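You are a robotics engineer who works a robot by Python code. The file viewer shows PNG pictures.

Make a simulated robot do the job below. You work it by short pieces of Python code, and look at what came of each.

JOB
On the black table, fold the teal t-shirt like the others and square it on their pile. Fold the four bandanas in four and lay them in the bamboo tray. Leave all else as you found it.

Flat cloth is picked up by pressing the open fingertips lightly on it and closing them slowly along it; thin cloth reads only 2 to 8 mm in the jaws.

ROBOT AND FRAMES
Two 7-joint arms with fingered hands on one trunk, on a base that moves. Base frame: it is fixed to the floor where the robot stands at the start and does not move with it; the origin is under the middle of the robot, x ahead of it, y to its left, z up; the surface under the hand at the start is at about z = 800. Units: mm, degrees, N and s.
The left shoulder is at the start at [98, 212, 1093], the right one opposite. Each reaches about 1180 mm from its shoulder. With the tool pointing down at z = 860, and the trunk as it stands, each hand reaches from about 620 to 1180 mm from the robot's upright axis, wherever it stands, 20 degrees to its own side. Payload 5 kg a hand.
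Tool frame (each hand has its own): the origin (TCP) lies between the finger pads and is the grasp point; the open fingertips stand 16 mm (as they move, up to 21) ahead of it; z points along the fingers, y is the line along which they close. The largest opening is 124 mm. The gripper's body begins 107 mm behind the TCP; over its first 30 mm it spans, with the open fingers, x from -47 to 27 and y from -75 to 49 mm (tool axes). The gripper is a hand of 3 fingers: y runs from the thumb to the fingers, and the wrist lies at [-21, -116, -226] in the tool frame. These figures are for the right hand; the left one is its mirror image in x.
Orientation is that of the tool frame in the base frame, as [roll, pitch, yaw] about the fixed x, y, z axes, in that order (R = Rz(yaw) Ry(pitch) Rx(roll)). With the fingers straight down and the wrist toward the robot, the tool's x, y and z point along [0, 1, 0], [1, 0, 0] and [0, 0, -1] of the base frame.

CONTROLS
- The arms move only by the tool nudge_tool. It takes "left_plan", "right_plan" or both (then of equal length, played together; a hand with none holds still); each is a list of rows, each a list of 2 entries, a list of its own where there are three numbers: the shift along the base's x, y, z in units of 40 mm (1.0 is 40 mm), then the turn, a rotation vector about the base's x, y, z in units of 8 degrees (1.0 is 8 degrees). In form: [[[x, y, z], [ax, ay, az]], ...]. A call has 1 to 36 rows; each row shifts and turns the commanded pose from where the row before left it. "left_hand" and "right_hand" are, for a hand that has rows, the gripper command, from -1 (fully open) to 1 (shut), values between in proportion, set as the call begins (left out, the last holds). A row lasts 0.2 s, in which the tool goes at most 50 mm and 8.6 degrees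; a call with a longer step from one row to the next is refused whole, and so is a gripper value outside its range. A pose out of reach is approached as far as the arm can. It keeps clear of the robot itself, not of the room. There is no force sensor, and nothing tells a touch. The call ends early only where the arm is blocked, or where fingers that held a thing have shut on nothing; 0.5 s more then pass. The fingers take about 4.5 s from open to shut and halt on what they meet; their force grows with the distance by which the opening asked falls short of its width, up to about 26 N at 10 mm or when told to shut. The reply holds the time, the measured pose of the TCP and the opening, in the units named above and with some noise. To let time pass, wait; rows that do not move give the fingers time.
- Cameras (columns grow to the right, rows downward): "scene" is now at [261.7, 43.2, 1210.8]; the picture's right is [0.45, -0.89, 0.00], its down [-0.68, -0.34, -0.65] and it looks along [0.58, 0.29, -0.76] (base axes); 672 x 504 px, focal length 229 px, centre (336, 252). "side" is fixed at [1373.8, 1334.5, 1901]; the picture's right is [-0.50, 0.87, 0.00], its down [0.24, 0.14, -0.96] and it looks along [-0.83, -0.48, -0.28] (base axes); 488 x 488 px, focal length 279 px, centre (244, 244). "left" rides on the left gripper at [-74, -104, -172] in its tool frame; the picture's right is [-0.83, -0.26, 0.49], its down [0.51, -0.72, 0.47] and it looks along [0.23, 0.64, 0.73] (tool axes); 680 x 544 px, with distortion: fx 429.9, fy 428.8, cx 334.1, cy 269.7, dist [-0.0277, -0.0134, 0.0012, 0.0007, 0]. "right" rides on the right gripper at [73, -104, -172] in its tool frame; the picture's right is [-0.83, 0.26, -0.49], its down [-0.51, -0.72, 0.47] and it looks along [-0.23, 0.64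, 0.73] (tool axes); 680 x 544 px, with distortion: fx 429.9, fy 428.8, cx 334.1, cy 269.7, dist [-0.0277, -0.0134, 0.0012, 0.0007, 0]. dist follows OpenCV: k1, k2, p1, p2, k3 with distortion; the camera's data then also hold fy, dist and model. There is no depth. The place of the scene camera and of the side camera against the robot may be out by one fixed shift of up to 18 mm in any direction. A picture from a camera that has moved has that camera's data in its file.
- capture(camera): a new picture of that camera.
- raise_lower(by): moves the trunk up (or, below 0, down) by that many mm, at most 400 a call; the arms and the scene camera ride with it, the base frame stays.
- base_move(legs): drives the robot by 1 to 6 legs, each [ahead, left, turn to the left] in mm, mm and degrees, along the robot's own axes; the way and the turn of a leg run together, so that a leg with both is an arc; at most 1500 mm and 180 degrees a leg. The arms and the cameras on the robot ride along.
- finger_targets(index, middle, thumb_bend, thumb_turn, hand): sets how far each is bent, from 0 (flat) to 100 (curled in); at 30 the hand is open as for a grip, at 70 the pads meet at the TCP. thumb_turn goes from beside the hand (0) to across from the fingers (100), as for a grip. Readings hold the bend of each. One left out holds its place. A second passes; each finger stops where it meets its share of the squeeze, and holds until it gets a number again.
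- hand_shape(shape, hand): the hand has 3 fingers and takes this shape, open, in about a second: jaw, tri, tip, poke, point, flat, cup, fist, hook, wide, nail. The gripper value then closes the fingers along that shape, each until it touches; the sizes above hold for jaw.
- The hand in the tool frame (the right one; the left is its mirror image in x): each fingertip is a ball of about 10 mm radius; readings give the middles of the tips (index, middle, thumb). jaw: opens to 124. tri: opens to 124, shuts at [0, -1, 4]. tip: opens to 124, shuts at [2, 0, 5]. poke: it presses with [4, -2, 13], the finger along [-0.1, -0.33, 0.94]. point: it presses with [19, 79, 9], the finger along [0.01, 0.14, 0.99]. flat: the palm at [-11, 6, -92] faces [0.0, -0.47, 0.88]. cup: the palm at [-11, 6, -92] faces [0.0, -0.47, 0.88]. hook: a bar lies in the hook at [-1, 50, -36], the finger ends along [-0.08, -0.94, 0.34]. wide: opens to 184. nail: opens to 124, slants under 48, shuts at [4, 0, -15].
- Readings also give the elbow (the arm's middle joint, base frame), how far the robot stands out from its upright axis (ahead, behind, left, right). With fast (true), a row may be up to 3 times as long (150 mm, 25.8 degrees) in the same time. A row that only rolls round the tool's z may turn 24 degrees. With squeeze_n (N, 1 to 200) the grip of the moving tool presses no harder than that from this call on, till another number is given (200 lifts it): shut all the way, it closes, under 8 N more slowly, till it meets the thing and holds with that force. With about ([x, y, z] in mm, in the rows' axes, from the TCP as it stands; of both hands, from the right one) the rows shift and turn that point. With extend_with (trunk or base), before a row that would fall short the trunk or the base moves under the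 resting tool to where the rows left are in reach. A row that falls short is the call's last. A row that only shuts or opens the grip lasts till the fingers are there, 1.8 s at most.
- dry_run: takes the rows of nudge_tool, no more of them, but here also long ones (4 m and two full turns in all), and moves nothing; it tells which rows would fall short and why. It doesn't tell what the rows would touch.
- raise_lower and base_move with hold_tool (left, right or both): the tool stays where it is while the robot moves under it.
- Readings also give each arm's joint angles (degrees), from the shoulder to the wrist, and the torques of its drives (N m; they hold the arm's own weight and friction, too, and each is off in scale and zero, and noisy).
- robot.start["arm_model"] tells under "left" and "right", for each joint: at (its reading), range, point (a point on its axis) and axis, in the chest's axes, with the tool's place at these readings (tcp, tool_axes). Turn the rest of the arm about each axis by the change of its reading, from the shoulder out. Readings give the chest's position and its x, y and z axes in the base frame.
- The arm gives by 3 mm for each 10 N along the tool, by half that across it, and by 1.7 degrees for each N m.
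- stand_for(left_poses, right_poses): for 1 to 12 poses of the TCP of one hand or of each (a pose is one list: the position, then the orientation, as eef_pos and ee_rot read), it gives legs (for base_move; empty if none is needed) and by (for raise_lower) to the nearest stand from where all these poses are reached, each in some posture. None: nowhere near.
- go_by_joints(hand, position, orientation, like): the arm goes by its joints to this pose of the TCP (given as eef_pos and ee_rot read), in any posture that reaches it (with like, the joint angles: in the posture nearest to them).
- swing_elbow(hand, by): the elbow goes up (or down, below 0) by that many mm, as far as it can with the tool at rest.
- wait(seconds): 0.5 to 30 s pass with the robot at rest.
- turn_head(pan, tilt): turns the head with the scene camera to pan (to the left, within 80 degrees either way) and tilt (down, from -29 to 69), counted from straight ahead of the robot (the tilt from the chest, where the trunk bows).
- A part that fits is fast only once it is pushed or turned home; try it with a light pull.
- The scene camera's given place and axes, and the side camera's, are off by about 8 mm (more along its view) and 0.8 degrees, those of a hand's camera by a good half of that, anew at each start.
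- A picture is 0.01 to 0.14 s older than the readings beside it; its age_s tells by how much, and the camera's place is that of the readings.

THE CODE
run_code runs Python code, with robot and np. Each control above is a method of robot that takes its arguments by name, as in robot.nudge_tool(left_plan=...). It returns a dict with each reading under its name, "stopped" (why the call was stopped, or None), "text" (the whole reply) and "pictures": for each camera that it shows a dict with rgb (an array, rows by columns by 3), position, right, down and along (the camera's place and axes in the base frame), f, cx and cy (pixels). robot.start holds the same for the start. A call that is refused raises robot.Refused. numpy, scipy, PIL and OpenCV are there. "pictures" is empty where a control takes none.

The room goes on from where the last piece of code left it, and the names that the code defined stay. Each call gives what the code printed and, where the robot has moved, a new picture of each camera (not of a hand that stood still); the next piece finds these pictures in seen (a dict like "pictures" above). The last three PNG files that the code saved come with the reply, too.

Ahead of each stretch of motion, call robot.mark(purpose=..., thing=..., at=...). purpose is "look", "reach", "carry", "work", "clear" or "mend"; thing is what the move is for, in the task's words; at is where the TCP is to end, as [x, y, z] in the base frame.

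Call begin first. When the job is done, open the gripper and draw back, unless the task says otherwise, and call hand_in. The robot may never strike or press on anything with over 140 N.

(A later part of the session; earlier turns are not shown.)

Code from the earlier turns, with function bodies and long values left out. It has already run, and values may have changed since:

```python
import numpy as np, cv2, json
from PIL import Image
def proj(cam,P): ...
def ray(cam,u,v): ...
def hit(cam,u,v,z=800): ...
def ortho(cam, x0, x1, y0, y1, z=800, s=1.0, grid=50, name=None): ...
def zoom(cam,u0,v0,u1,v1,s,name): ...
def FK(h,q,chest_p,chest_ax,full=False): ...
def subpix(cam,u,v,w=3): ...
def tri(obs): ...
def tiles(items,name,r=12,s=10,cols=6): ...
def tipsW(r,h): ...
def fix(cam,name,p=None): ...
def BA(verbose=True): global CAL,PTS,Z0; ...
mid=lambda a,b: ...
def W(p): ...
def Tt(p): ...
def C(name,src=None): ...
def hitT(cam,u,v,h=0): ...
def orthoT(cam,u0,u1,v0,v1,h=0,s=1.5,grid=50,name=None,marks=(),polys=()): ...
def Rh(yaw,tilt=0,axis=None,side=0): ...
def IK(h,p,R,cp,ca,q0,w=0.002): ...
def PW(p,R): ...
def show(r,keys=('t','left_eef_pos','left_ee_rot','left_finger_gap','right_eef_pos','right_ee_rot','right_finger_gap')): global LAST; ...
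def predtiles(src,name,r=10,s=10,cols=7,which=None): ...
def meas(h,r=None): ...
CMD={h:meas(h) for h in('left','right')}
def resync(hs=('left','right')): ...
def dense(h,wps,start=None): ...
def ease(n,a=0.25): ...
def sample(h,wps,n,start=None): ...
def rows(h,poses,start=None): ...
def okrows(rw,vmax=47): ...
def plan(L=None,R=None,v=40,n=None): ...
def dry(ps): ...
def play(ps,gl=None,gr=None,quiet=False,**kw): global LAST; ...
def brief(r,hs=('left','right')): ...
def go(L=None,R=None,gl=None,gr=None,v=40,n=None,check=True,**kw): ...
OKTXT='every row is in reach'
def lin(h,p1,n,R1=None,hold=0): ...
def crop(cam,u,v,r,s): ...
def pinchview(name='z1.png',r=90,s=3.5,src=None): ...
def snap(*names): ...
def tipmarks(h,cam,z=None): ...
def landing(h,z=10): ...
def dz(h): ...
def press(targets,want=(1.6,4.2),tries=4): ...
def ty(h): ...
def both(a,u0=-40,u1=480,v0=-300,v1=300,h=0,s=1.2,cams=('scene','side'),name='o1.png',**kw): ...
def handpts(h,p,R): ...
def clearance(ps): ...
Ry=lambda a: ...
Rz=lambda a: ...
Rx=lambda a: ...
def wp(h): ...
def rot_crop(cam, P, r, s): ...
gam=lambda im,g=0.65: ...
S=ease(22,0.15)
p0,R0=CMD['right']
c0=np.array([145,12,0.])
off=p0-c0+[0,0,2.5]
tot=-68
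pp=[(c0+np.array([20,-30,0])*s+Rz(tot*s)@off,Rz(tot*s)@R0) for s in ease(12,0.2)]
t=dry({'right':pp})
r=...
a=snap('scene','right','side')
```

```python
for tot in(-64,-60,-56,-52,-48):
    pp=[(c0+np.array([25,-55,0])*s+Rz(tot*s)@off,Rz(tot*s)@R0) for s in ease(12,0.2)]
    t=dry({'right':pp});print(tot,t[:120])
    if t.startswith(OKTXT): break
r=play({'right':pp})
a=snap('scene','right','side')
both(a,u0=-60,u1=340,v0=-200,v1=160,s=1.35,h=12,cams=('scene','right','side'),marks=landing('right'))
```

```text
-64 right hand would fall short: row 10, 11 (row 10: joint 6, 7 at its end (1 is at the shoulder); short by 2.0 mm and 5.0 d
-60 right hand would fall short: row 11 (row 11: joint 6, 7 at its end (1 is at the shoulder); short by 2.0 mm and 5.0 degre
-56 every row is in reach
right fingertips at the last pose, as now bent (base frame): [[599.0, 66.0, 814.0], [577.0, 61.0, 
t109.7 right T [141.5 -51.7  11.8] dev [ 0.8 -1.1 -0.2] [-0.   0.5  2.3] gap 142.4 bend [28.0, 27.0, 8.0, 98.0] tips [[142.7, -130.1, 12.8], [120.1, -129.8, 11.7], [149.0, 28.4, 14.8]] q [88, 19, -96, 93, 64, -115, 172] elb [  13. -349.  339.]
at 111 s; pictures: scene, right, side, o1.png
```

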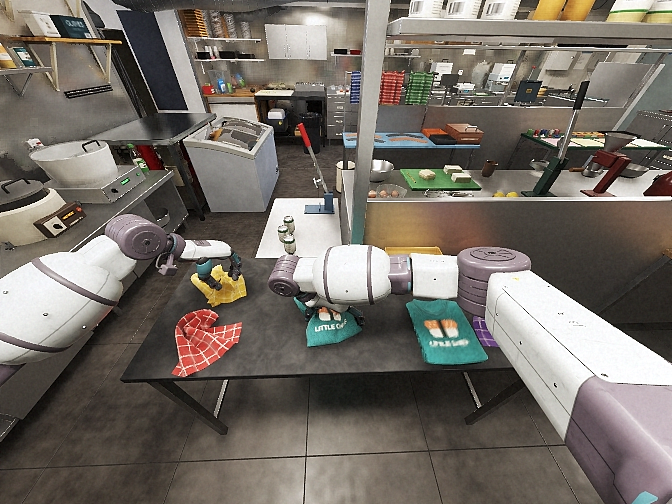

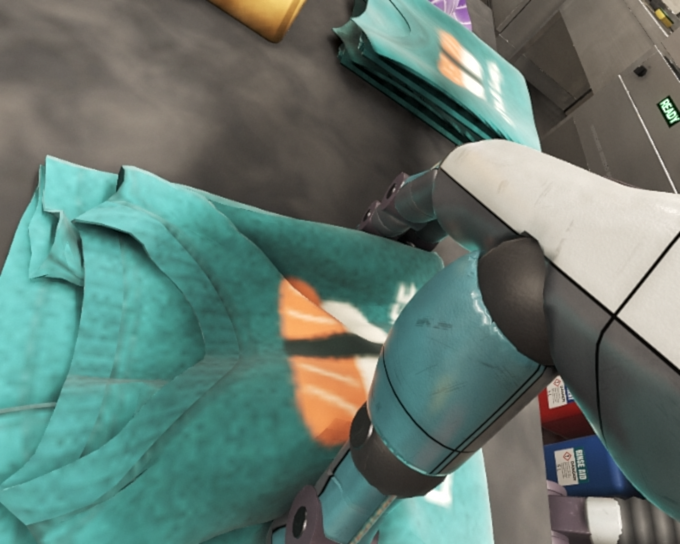

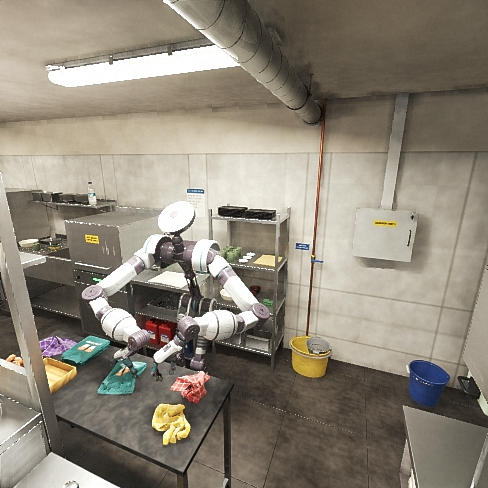

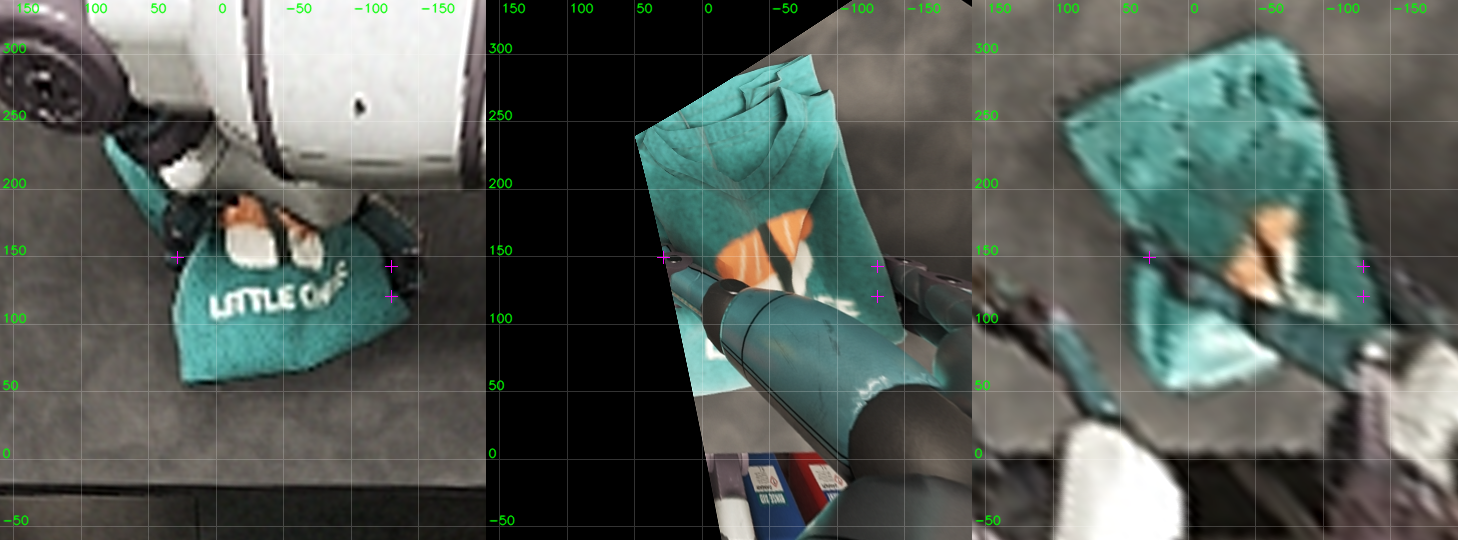

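```python
robot.mark(purpose='clear',thing='teal t-shirt',at=list(W([160,-70,110])))
p0,R0=CMD['right']
r=play({'right':lin('right',p0+[0,0,-2],2)+lin('right',p0+[0,0,-4],3)[-1:]*3},None,-1)
r=go(R=[(p0+[0,0,50],Rz(3)@R0),([190,-90,125],Rh(-50)),([260,-130,130],Rh(10)),([280,-120,120],Rh(42))],v=40)
r=robot.hand_shape(shape='jaw',hand='right');LAST=r
a=snap()
both(a,u0=-20,u1=360,v0=-200,v1=160,s=1.35,h=12,cams=('scene','right','side'))
```

```text
t112.1 right T [141.7 -51.4   6.5] dev [ 0.9 -0.8 -1.5] [0.3 0.4 2.4] gap 183.7 bend [15.0, 16.0, 0.0, 100.0] tips [[141.6, -153.4, 24.5], [117.8, -150.8, 23.9], [149.7, 51.0, 27.1]] q [88, 19, -97, 93, 64, -115, 172] elb [  12. -349.  336.]
t117.1 right T [ 281.2 -120.5  118.6] dev [ 1.2 -0.5 -1.4] [-0.6 -0.3  2.3] gap 183.8 bend [15.0, 16.0, 0.0, 100.0] tips [[348.1, -43.5, 136.7], [364.4, -61.1, 136.2], [207.9, -192.5, 139.1]] q [118, 40, -123, 99, 76, -27, 24] elb [ -36. -518.  552.]
at 118 s; pictures: scene, right, side, o1.png
```

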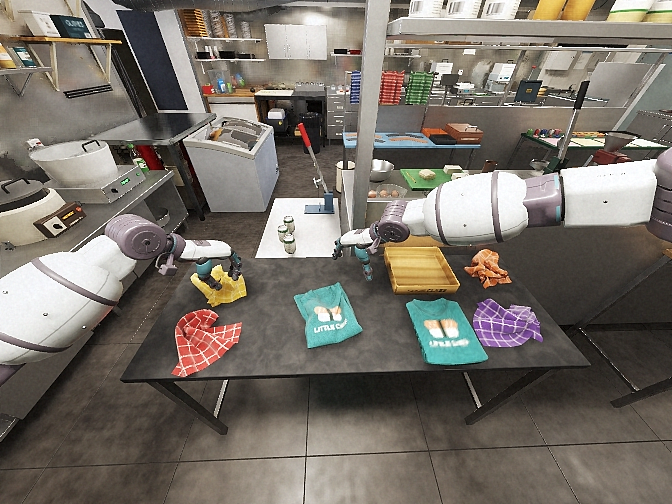

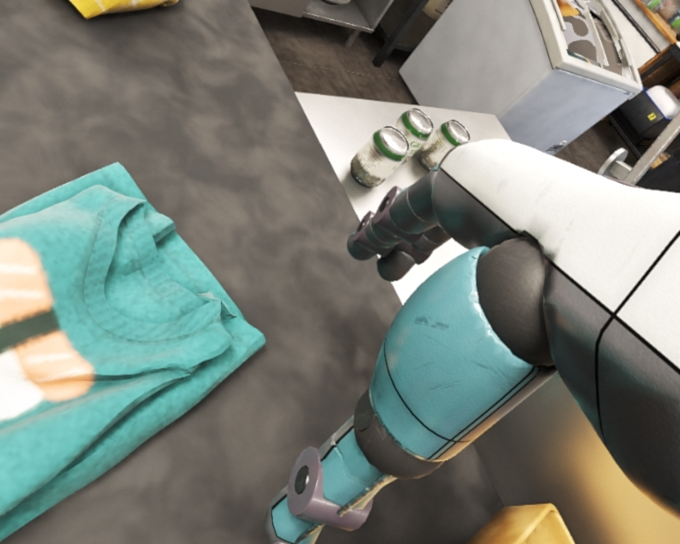

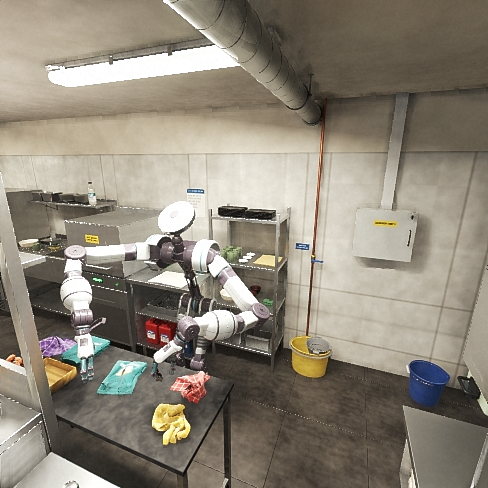

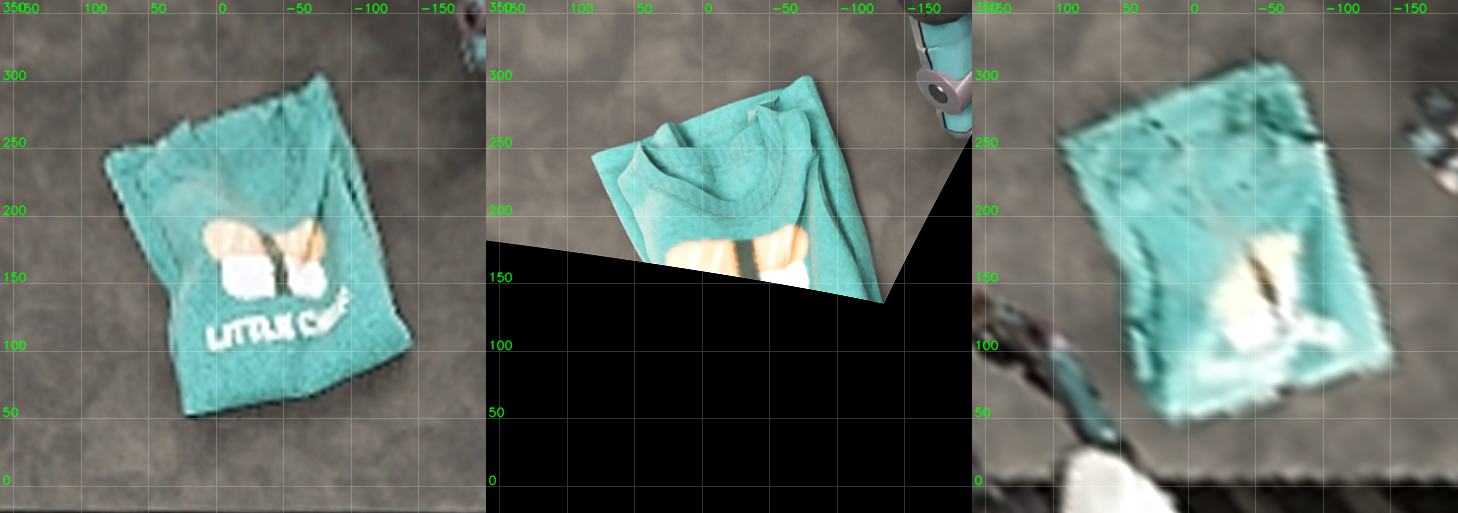

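```python
resync(['right'])
def pairR(ang,psi=12,sig=12,tilt=0): return Rh(ang-psi,tilt,side=-sig),Rh(ang+psi,tilt,side=sig)
A20=20.3;av=np.array([np.cos(np.radians(A20)),np.sin(np.radians(A20)),0]);bv=np.array([-av[1],av[0],0]);HM=np.array([273.5,2.5,0])
RL,RR=pairR(A20);RL0,RR0=pairR(0)
L=[(HM-40*av+55*bv+[0,0,70],RL),(HM-40*av+55*bv+[0,0,20],RL),([170,20,260],RL0),([20,-335,260],RL0),([170,-335,55],RL0)]
R=[(HM-40*av-60*bv+[0,0,70],RR),(HM-40*av-60*bv+[0,0,20],RR),([170,-95,260],RR0),([20,-450,260],RR0),([170,-450,55],RR0)]
print(robot.dry_run(left_plan=rows('left',L),right_plan=rows('right',R))['text'])
print(clearance({'left':[(np.array(p,float),r) for p,r in L],'right':[(np.array(p,float),r) for p,r in R]}))
```

```text
every row is in reach
left fingertips at the last pose, as now bent (base frame): [[686.0, -144.0, 853.0], [687.0, -120.0, 848.0], [635.0, -133.0, 853.0]]
right fingertips at the last pose, as now bent (base frame): [[745.0, -212.0, 855.0], [752.0, -233.0, 849.0], [608.0, -270.0, 854.0]]
[41, 41, 41, 41, 41]
at 118 s; pictures: scene, side
```

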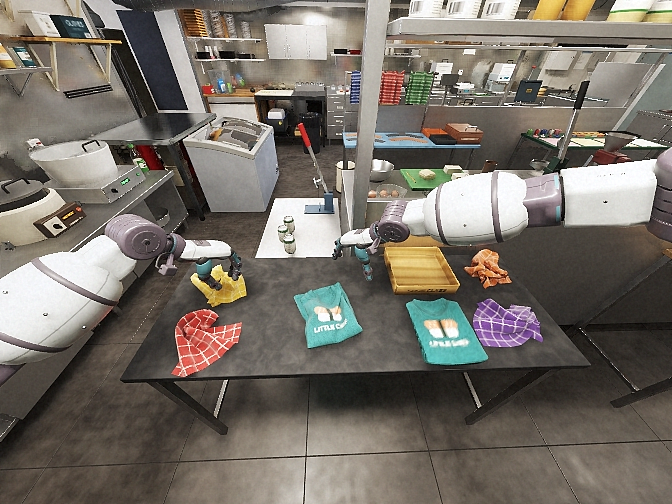

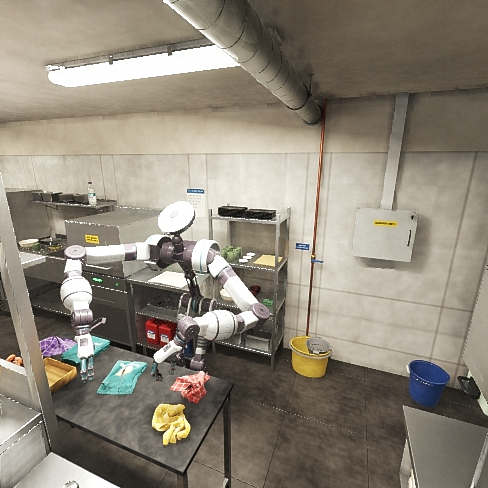

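```python
robot.mark(purpose='reach',thing='teal t-shirt, far corners',at=list(W(HM-45*av+52*bv+[0,0,55])))
pl=HM-45*av+50*bv+[-5,0,52];pr=HM-47*av-60*bv+[0,0,60]
RL,RR=pairR(A20,tilt=4)
ps=plan([(pl+[-10,70,60],RL),(pl,RL)],[(pr+[10,-20,40],RR),(pr,RR)],n=16)
print(clearance(ps));t=dry(ps);assert t.startswith(OKTXT),t
r=play(ps,0.47,0.47)
a=snap()
Image.fromarray(np.hstack([orthoT(C('left',a),150,330,-120,110,h=16,s=3,grid=20,marks=landing('left')),orthoT(C('right',a),150,330,-120,110,h=25,s=3,grid=20,marks=landing('right'))])).save('o1.png')
```

```text
[283, 278, 269, 256, 242, 227, 212, 196, 180, 164, 136, 111, 84, 63, 49, 43]
t121.7 left T [209.1  32.6  53. ] dev [ 0.1 -1.2  1. ] [-0.   0.1 -0.2] gap 30.2 bend [59.0, 59.0, 61.0, 100.0] tips [[236.0, 27.5, 51.3], [232.6, 50.4, 46.5], [182.4, 28.0, 46.8]] q [42, 25, -38, 114, 9, -80, 56] elb [-227.  374.  113.]
t121.7 right T [250.4 -70.2  59.9] dev [ 0.2 -0.1 -0.1] [0.1 0.1 0. ] gap 34.0 bend [60.0, 60.0, 59.0, 100.0] tips [[266.6, -47.7, 59.0], [280.4, -67.7, 53.0], [226.5, -83.8, 54.2]] q [105, 42, -114, 100, 56, -24, 52] elb [ -42. -526.  468.]
at 122 s; pictures: scene, right, left, side, o1.png
```

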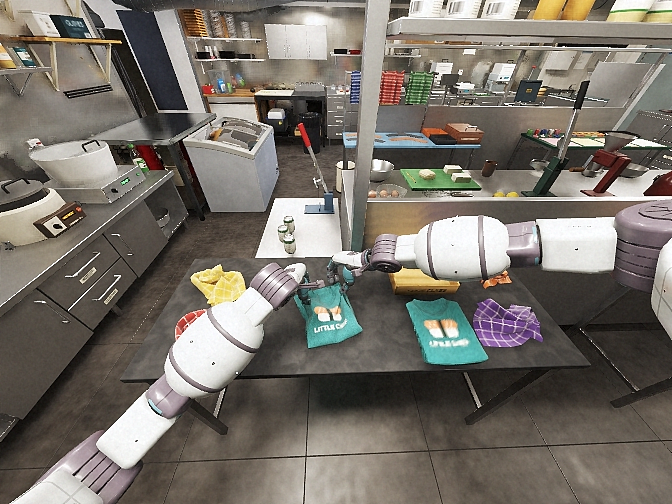

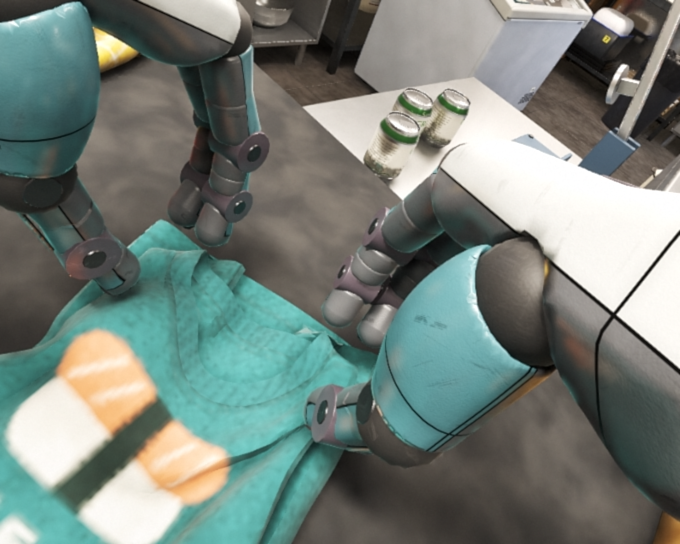

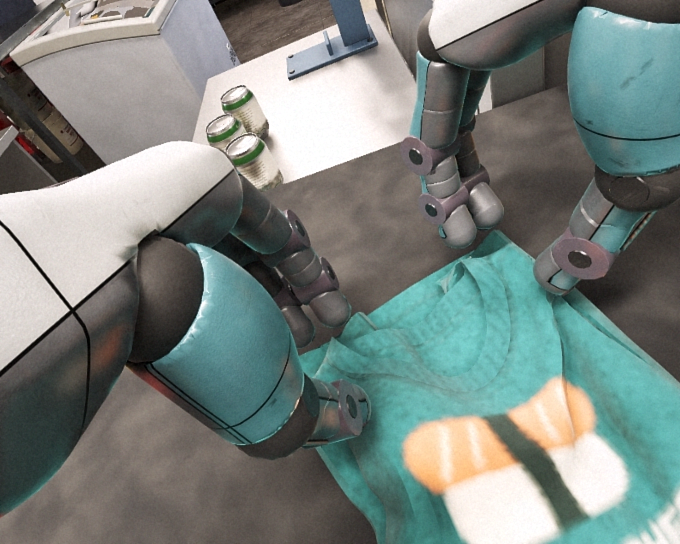

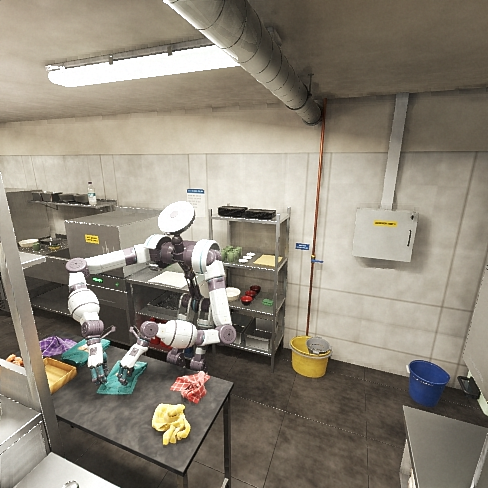

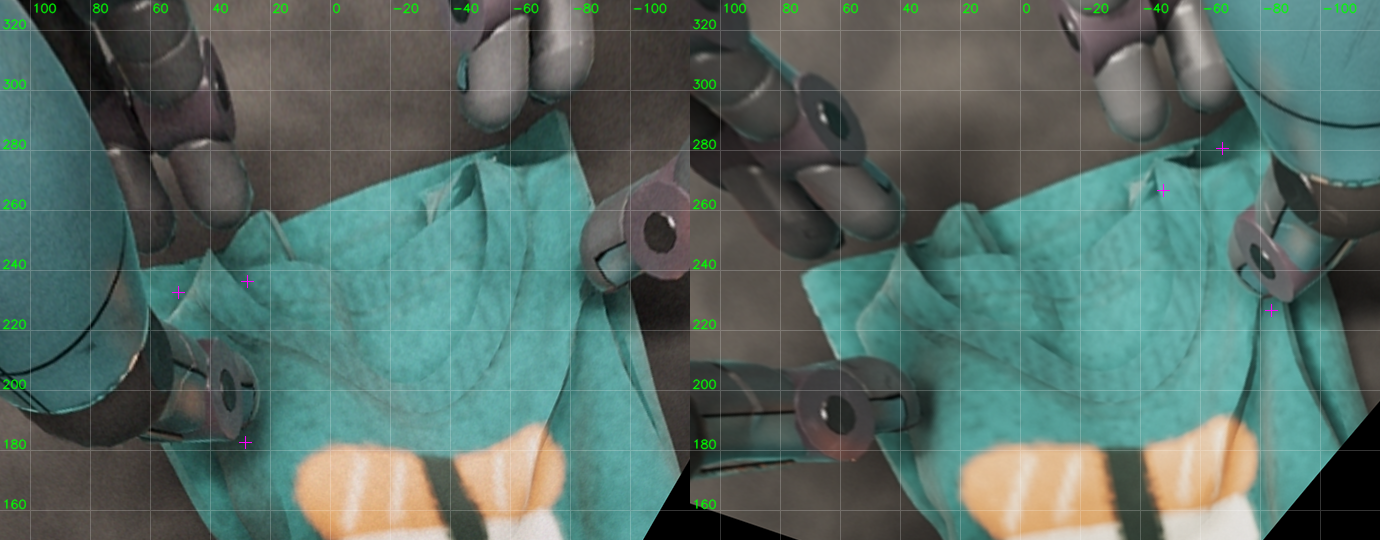

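```python
robot.mark(purpose='work',thing='teal t-shirt, even the shoulders with the hem',at=list(W(pl+24*av)))
RL,RR=pairR(A20,tilt=10)
pl2=np.array([pl[0],pl[1]-1,28]);pr2=np.array([pr[0]-2,pr[1]+5,37])
ps={'left':lin('left',pl2,3,R1=RL),'right':lin('right',pr2,3,R1=RR)}
for h,p,R in(('left',pl2,RL),('right',pr2,RR)): ps[h]+=[(p+av*24*(i+1)/6,R) for i in range(6)]
print(clearance(ps))
r=play(ps)
b=snap()
Image.fromarray(np.hstack([orthoT(C('left',b),150,330,-120,110,h=16,s=3,grid=20,marks=landing('left')),orthoT(C('right',b),150,330,-120,110,h=25,s=3,grid=20,marks=landing('right'))])).save('o1.png')
```

```text
[43, 44, 44, 44, 44, 44, 44, 44, 44]
t123.9 left T [231.5  40.4  29. ] dev [ 0.  -0.7  1. ] [ 0.   0.1 -0.4] gap 30.2 bend [59.0, 59.0, 61.0, 100.0] tips [[258.5, 35.3, 30.0], [255.6, 58.3, 25.2], [205.6, 36.0, 20.0]] q [40, 25, -38, 111, 3, -71, 56] elb [-242.  377.  107.]
t123.9 right T [270.4 -57.7  36.4] dev [-0.3 -0.9 -0.6] [0.3 0.4 0.1] gap 34.0 bend [60.0, 60.0, 59.0, 100.0] tips [[286.5, -35.2, 38.2], [300.9, -54.8, 32.2], [247.1, -70.8, 27.9]] q [98, 42, -109, 97, 44, -20, 57] elb [ -48. -523.  425.]
at 125 s; pictures: scene, right, left, side, o1.png
```

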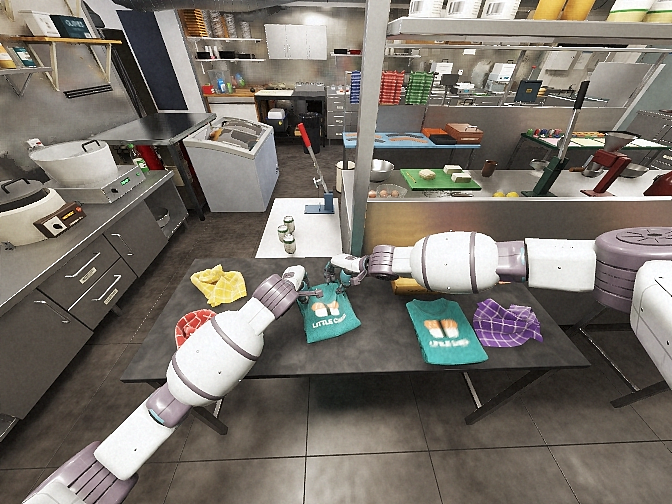

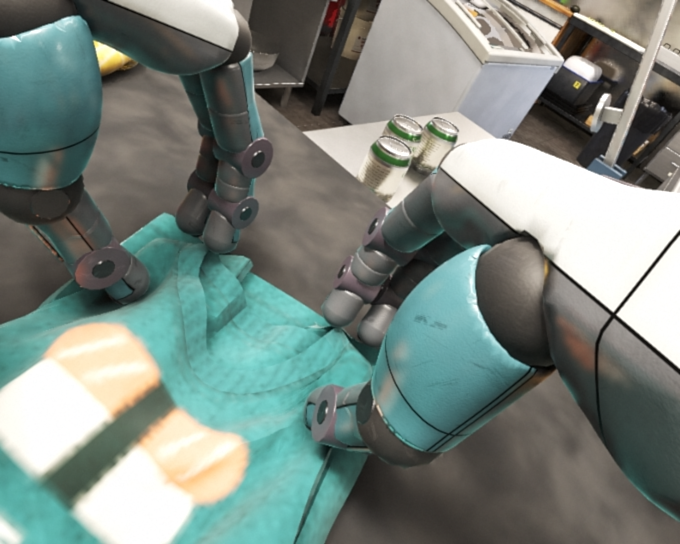

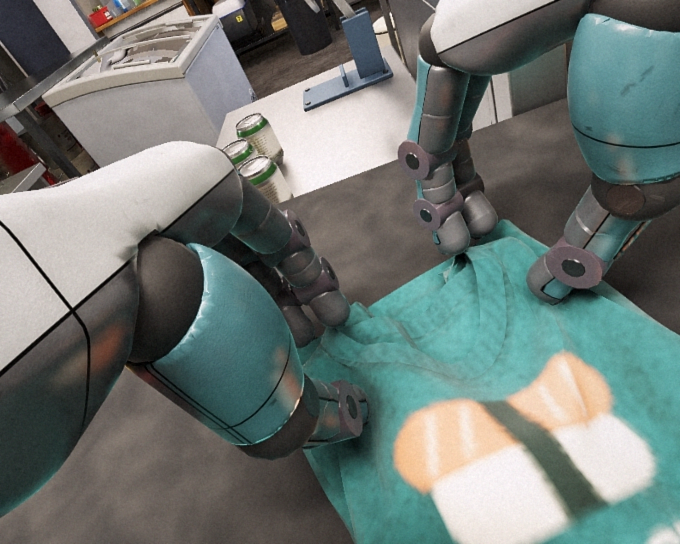

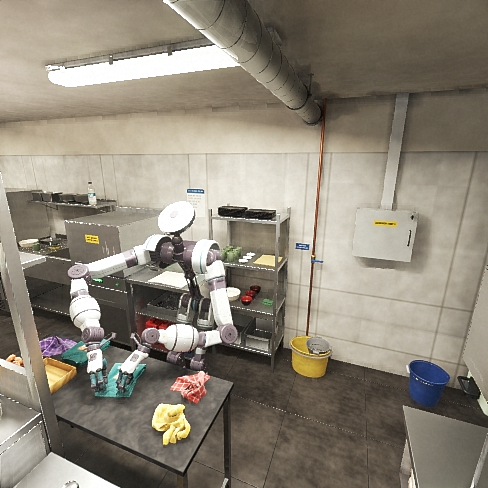

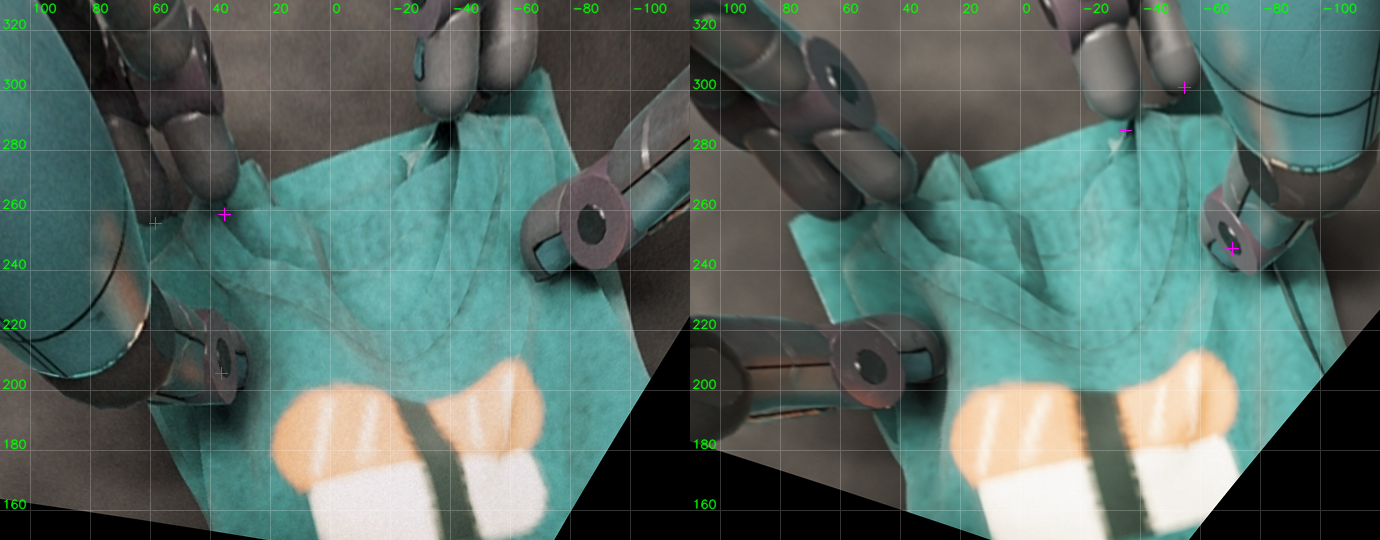

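```python
robot.mark(purpose='reach',thing='teal t-shirt, far corners',at=list(W(CMD['left'][0]*[1,1,0]+[0,0,15])))
RL,RR=pairR(A20,tilt=0)
r=press({'left':(CMD['left'][0]*[1,1,0]+[1,0,14],RL),'right':(CMD['right'][0]*[1,1,0]+[1,0,22],RR)},want=(2.2,4.8))
b=snap('left','right');pinchview(src=b,r=110,s=3.2)
```

```text
{'left': (np.float64(14.0), np.float64(2.4)), 'right': (np.float64(22.0), np.float64(2.0))}
{'left': (np.float64(14.0), np.float64(2.2)), 'right': (np.float64(21.2), np.float64(2.9))}
t126.8 left T [232.3  40.1  16.2] dev [-0.2 -1.   2.2] [ 0.1  0.2 -0.1] gap 33.5 bend [59.0, 60.0, 59.0, 100.0] tips [[259.0, 35.0, 12.7], [255.2, 57.9, 7.9], [205.6, 35.3, 13.4]] q [43, 24, -38, 107, 13, -77, 54] elb [-215.  369.  117.]
t126.8 right T [271.7 -56.4  24.1] dev [-0.   0.4  2.9] [0.5 0.1 0. ] gap 33.5 bend [60.0, 60.0, 59.0, 100.0] tips [[287.8, -33.9, 21.6], [299.9, -55.1, 16.3], [248.1, -70.5, 21.4]] q [107, 35, -121, 92, 66, -20, 48] elb [  -9. -478.  477.]
at 127 s; pictures: scene, right, left, side, z1.png
```

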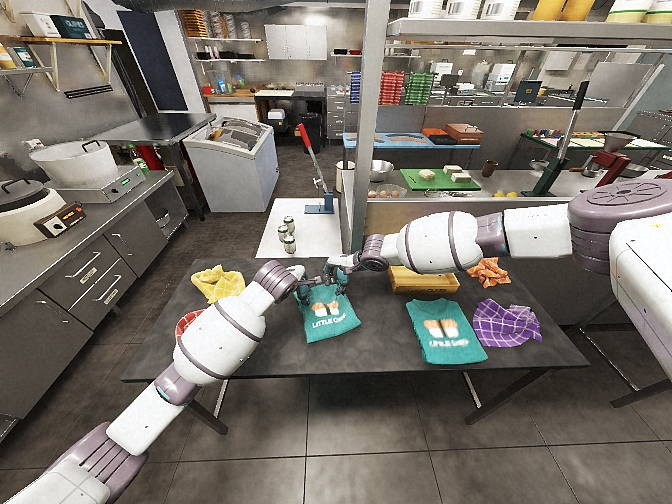

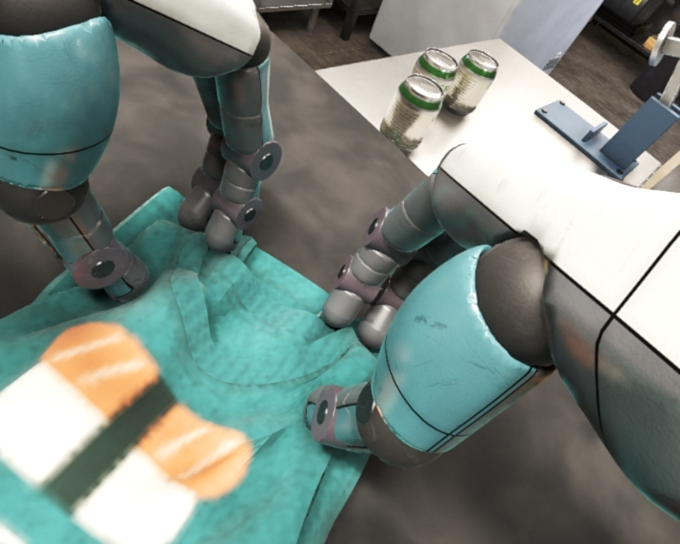

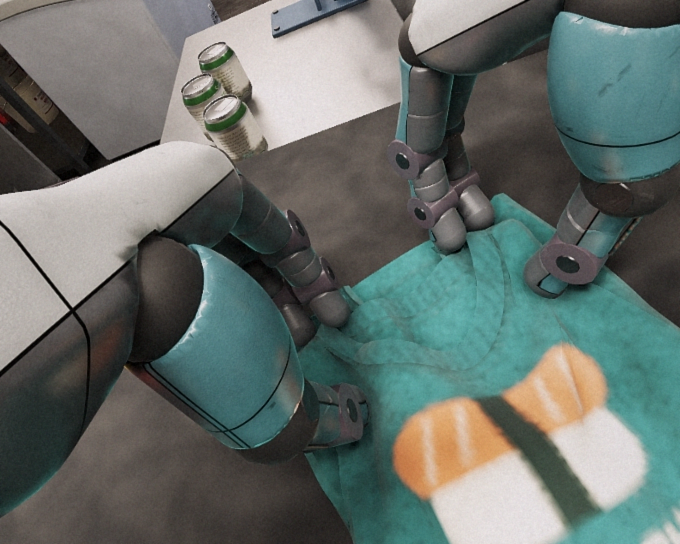

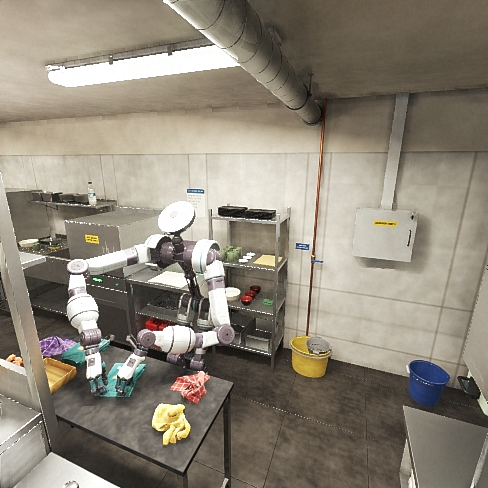

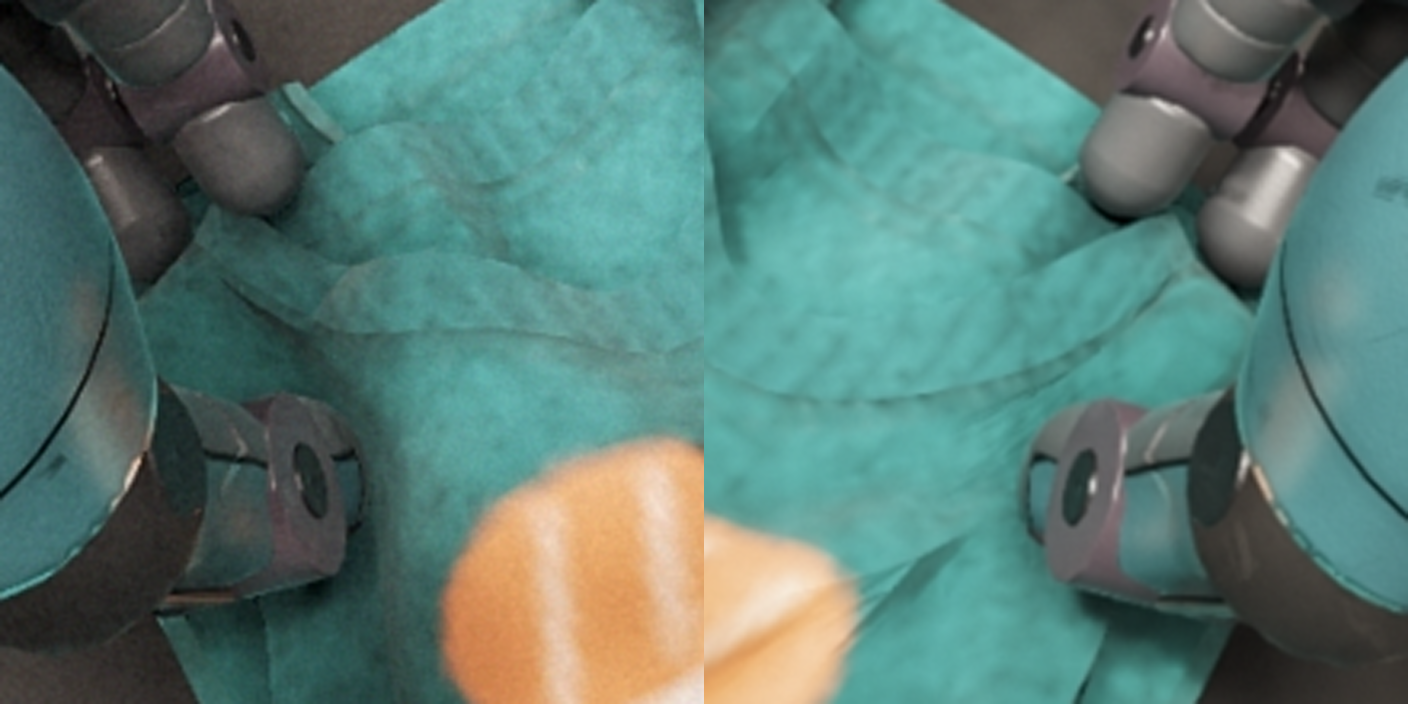

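```python
r=play({'left':lin('left',CMD['left'][0]-15*av-2*bv,6,hold=3),'right':lin('right',CMD['right'][0]-15*av+2*bv,6,hold=3)},1,1)
GRIP0={h:CMD[h] for h in CMD}
robot.mark(purpose='carry',thing='teal t-shirt, onto the pile',at=list(W([170,-337,50])))
r=go([(CMD['left'][0]-8*av+[0,0,60],None)],[(CMD['right'][0]-8*av+[0,0,60],None)],v=18,check=False)
```

```text
t130.6 left T [218.7  33.2  16.9] dev [-0.4 -0.8  2.9] [ 0.1  0.1 -0.3] gap 0.0 bend [71.0, 71.0, 70.0, 100.0] tips [[223.4, 21.4, 14.1], [223.6, 49.5, 8.8], [205.5, 31.6, 12.4]] q [42, 24, -38, 108, 12, -78, 55] elb [-222.  367.  113.]
t130.6 right T [257.  -59.7  24.2] dev [-0.   0.4  3. ] [0.4 0.1 0. ] gap 0.0 bend [70.0, 71.0, 68.0, 100.0] tips [[252.5, -46.7, 22.4], [269.3, -69.4, 16.8], [244.7, -65.5, 22.2]] q [106, 37, -120, 95, 63, -22, 50] elb [ -17. -490.  473.]
t132.3 left T [211.7  30.4  75.2] dev [ 0.1 -0.8  1.2] [ 0.1  0.  -0.2] gap 0.0 bend [70.0, 71.0, 70.0, 100.0] tips [[217.9, 21.9, 71.5], [214.8, 46.2, 67.4], [198.8, 30.5, 71.0]] q [45, 24, -37, 114, 14, -85, 55] elb [-204.  369.  123.]
t132.3 right T [249.9 -63.2  81.1] dev [ 0.5 -0.3 -0.1] [0.4 0.1 0. ] gap 0.0 bend [70.0, 72.0, 69.0, 100.0] tips [[248.2, -48.9, 78.4], [260.9, -74.0, 74.5], [239.6, -68.1, 78.8]] q [111, 39, -120, 100, 66, -25, 49] elb [ -26. -507.  510.]
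at 132 s; pictures: scene, right, left, side
```

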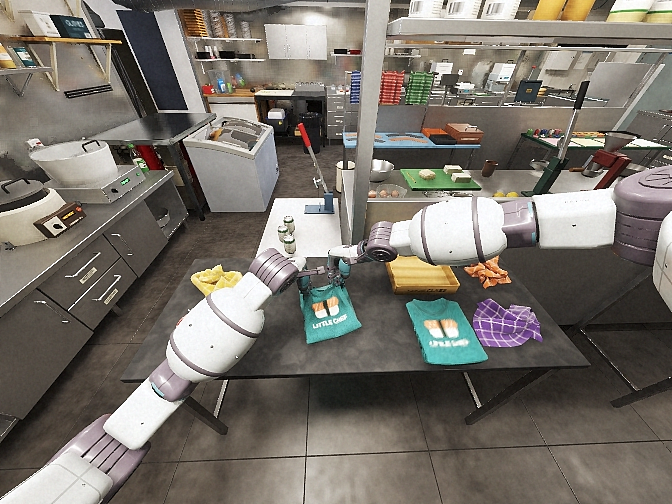

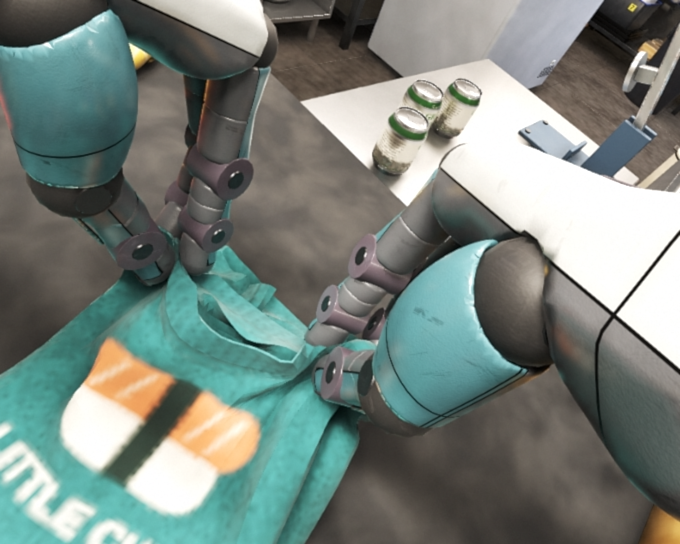

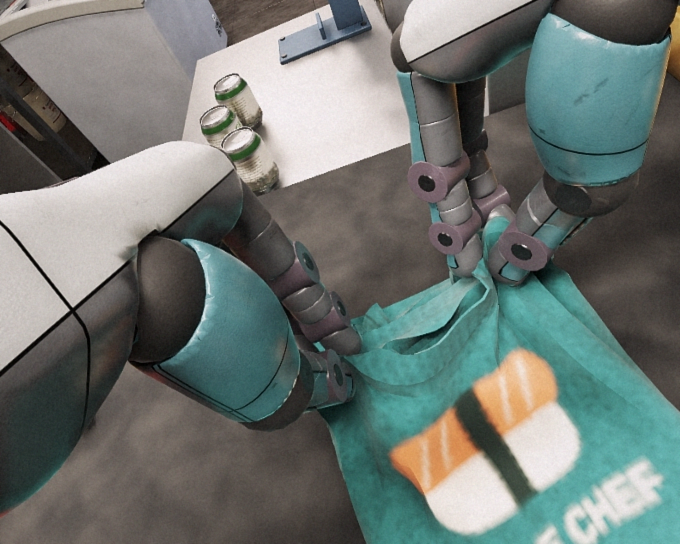

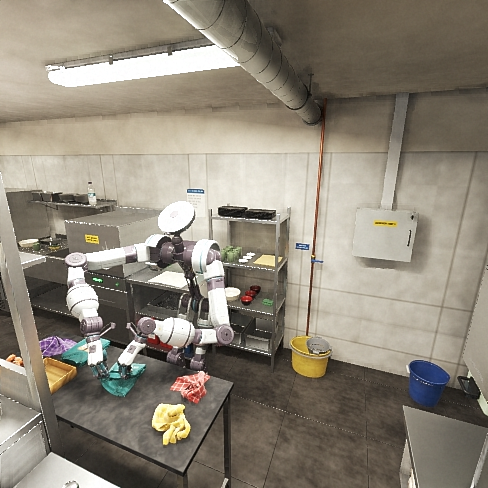

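```python
L_,R_=C('left'),C('right')
for lab,(l,r_) in {'hem tab':((377,304),(228,248))}.items():
    X,e=tri([(L_,*l),(R_,*r_)]);print(lab,Tt(X).round(1),e)
Image.fromarray(np.hstack([crop(seen['side'],122,375,35,10),crop(seen['left'],440,310,140,2.5)])).save('z1.png')
Image.fromarray(crop(seen['right'],250,320,140,3)).save('z2.png')
```

```text
hem tab [219.4  -0.7 108.6] [np.float64(5.7), np.float64(5.7)]
at 132 s; pictures: z1.png, z2.png
```

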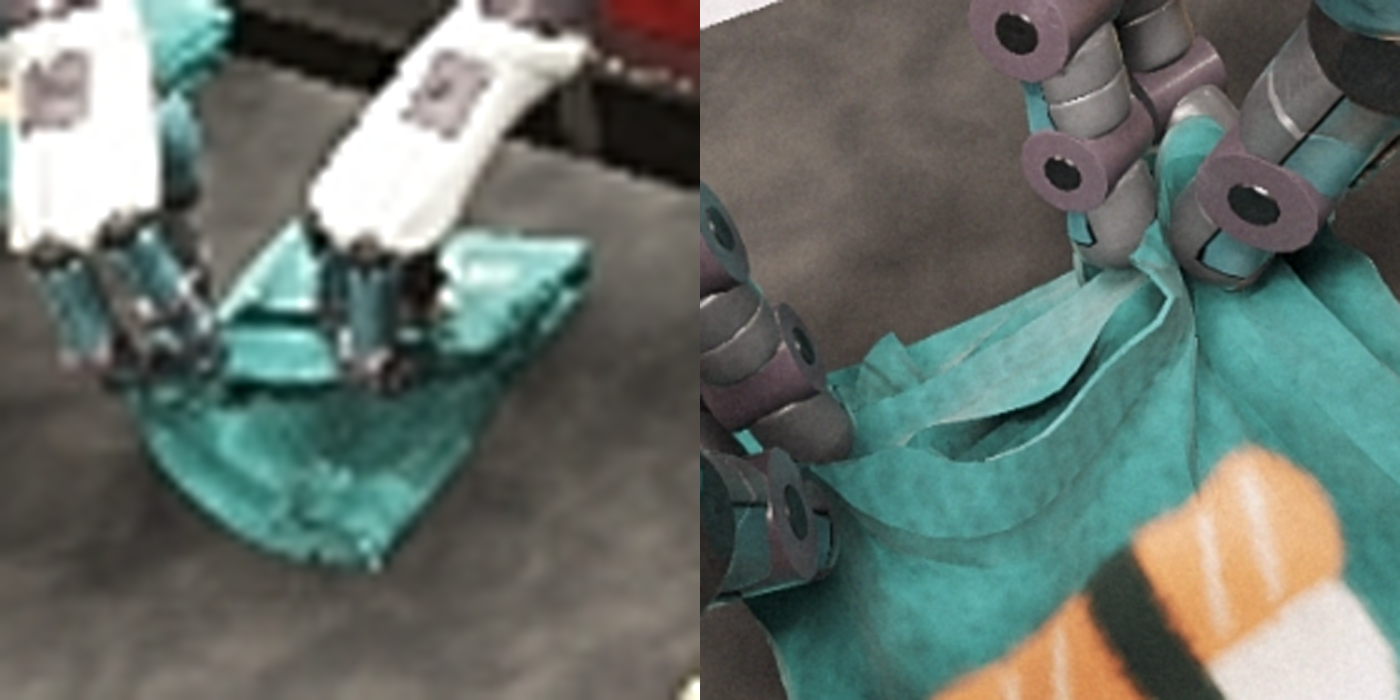

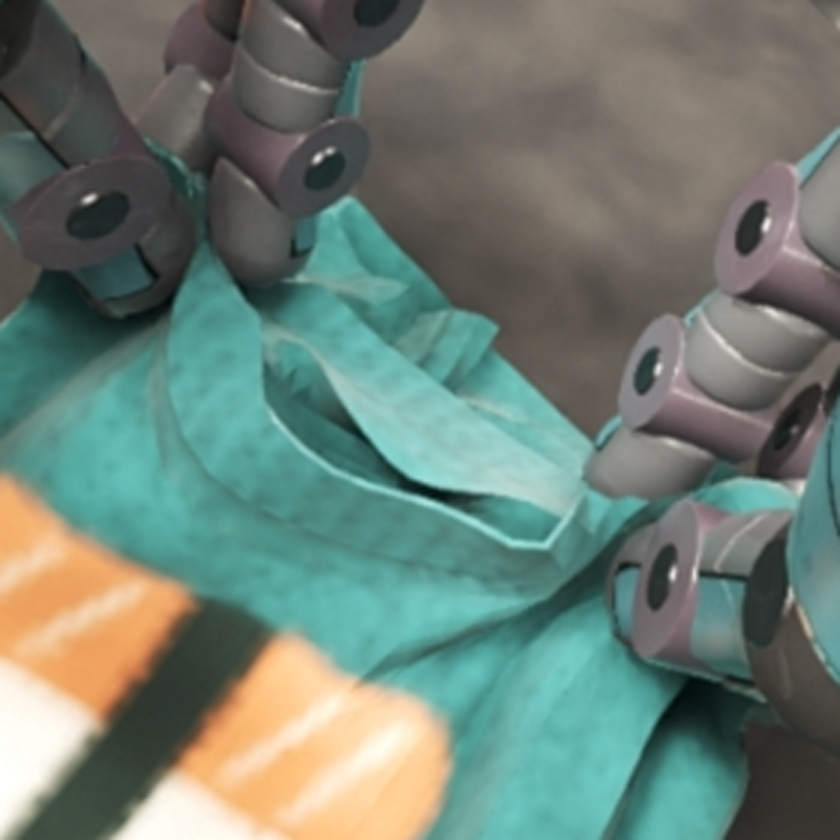

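```python
S_=C('side')
X,e=tri([(L_,377,304),(R_,275,290)]);print('tab',Tt(X).round(1),e)
X,e=tri([(S_,124.5,396.5),(R_,227,247)]);print('hemL',Tt(X).round(1),e)
X,e=tri([(L_,450,280),(R_,306,328)]);print('hem edge?',Tt(X).round(1),e)
ims=[orthoT(c,150,330,-120,110,h=hh,s=2,grid=20) for c,hh in((L_,0),(R_,9),(S_,5))]
Image.fromarray(np.hstack(ims)).save('o1.png')
```

```text
tab [280.   10.2  12.5] [np.float64(3.0), np.float64(3.0)]
hemL [277.3  67.4   2.1] [np.float64(3.8), np.float64(3.8)]
hem edge? [252.  -37.3  60.6] [np.float64(4.6), np.float64(4.6)]
at 132 s; pictures: o1.png
```

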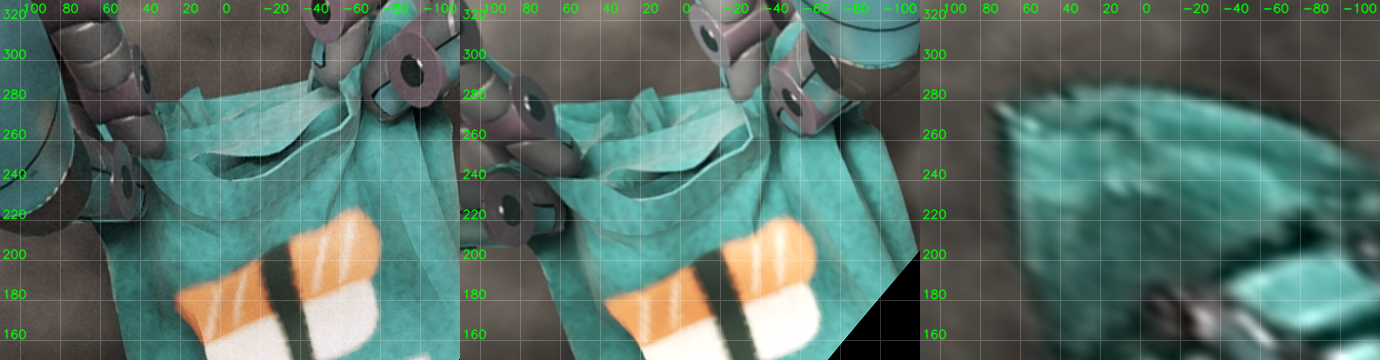

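```python
robot.mark(purpose='mend',thing='teal t-shirt, left far corner',at=list(W([241,36,16])))
RL2=Rh(A20-13,2,side=-7)
pL=np.array([219,33,25.]);pR=np.array([262,-58,42.])
ps=plan([(pL,RL2)],[(pR,None)],v=20);print(clearance(ps))
r=play(ps)
yv=RL2[:,1]*[1,1,0];yv/=np.linalg.norm(yv)
ps={'left':lin('left',pL+22*yv+[0,0,1],8,hold=1)};print(clearance(ps))
r=play(ps,0.19,None)
b=snap('left','right','side')
Image.fromarray(np.hstack([orthoT(C('left',b),150,330,-120,110,h=0,s=3,grid=20,marks=landing('left')),orthoT(C('right',b),150,330,-120,110,h=9,s=3,grid=20,marks=landing('left')+[4,4])])).save('o1.png')
```

```text
[24, 22, 21]
t134.1 left T [218.5  31.4  26.1] dev [-0.5 -1.6  1.1] [-0.   0.  -0.3] gap 0.0 bend [70.0, 71.0, 70.0, 100.0] tips [[224.7, 23.1, 21.7], [222.1, 47.7, 19.8], [205.8, 32.1, 21.7]] q [44, 24, -40, 110, 8, -82, 54] elb [-211.  363.  116.]
t134.1 right T [262.4 -58.9  42.4] dev [ 0.4 -0.9  0.4] [0.5 0.2 0. ] gap 0.0 bend [70.0, 72.0, 69.0, 100.0] tips [[260.6, -44.7, 39.8], [273.4, -69.8, 35.8], [252.0, -63.8, 40.1]] q [108, 37, -121, 96, 65, -22, 49] elb [ -16. -490.  487.]
[20, 18, 17, 16, 15, 15, 14, 13, 13]
t136.1 left T [241.   35.5  26.6] dev [ 0.1 -0.3  0.6] [-0.1  0.1 -0.3] gap 49.8 bend [54.0, 54.0, 55.0, 100.0] tips [[277.0, 31.8, 23.5], [274.5, 55.3, 20.5], [205.1, 30.7, 21.6]] q [46, 23, -40, 106, 10, -80, 53] elb [-198.  362.  123.]
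at 136 s; pictures: scene, right, left, side, o1.png
```

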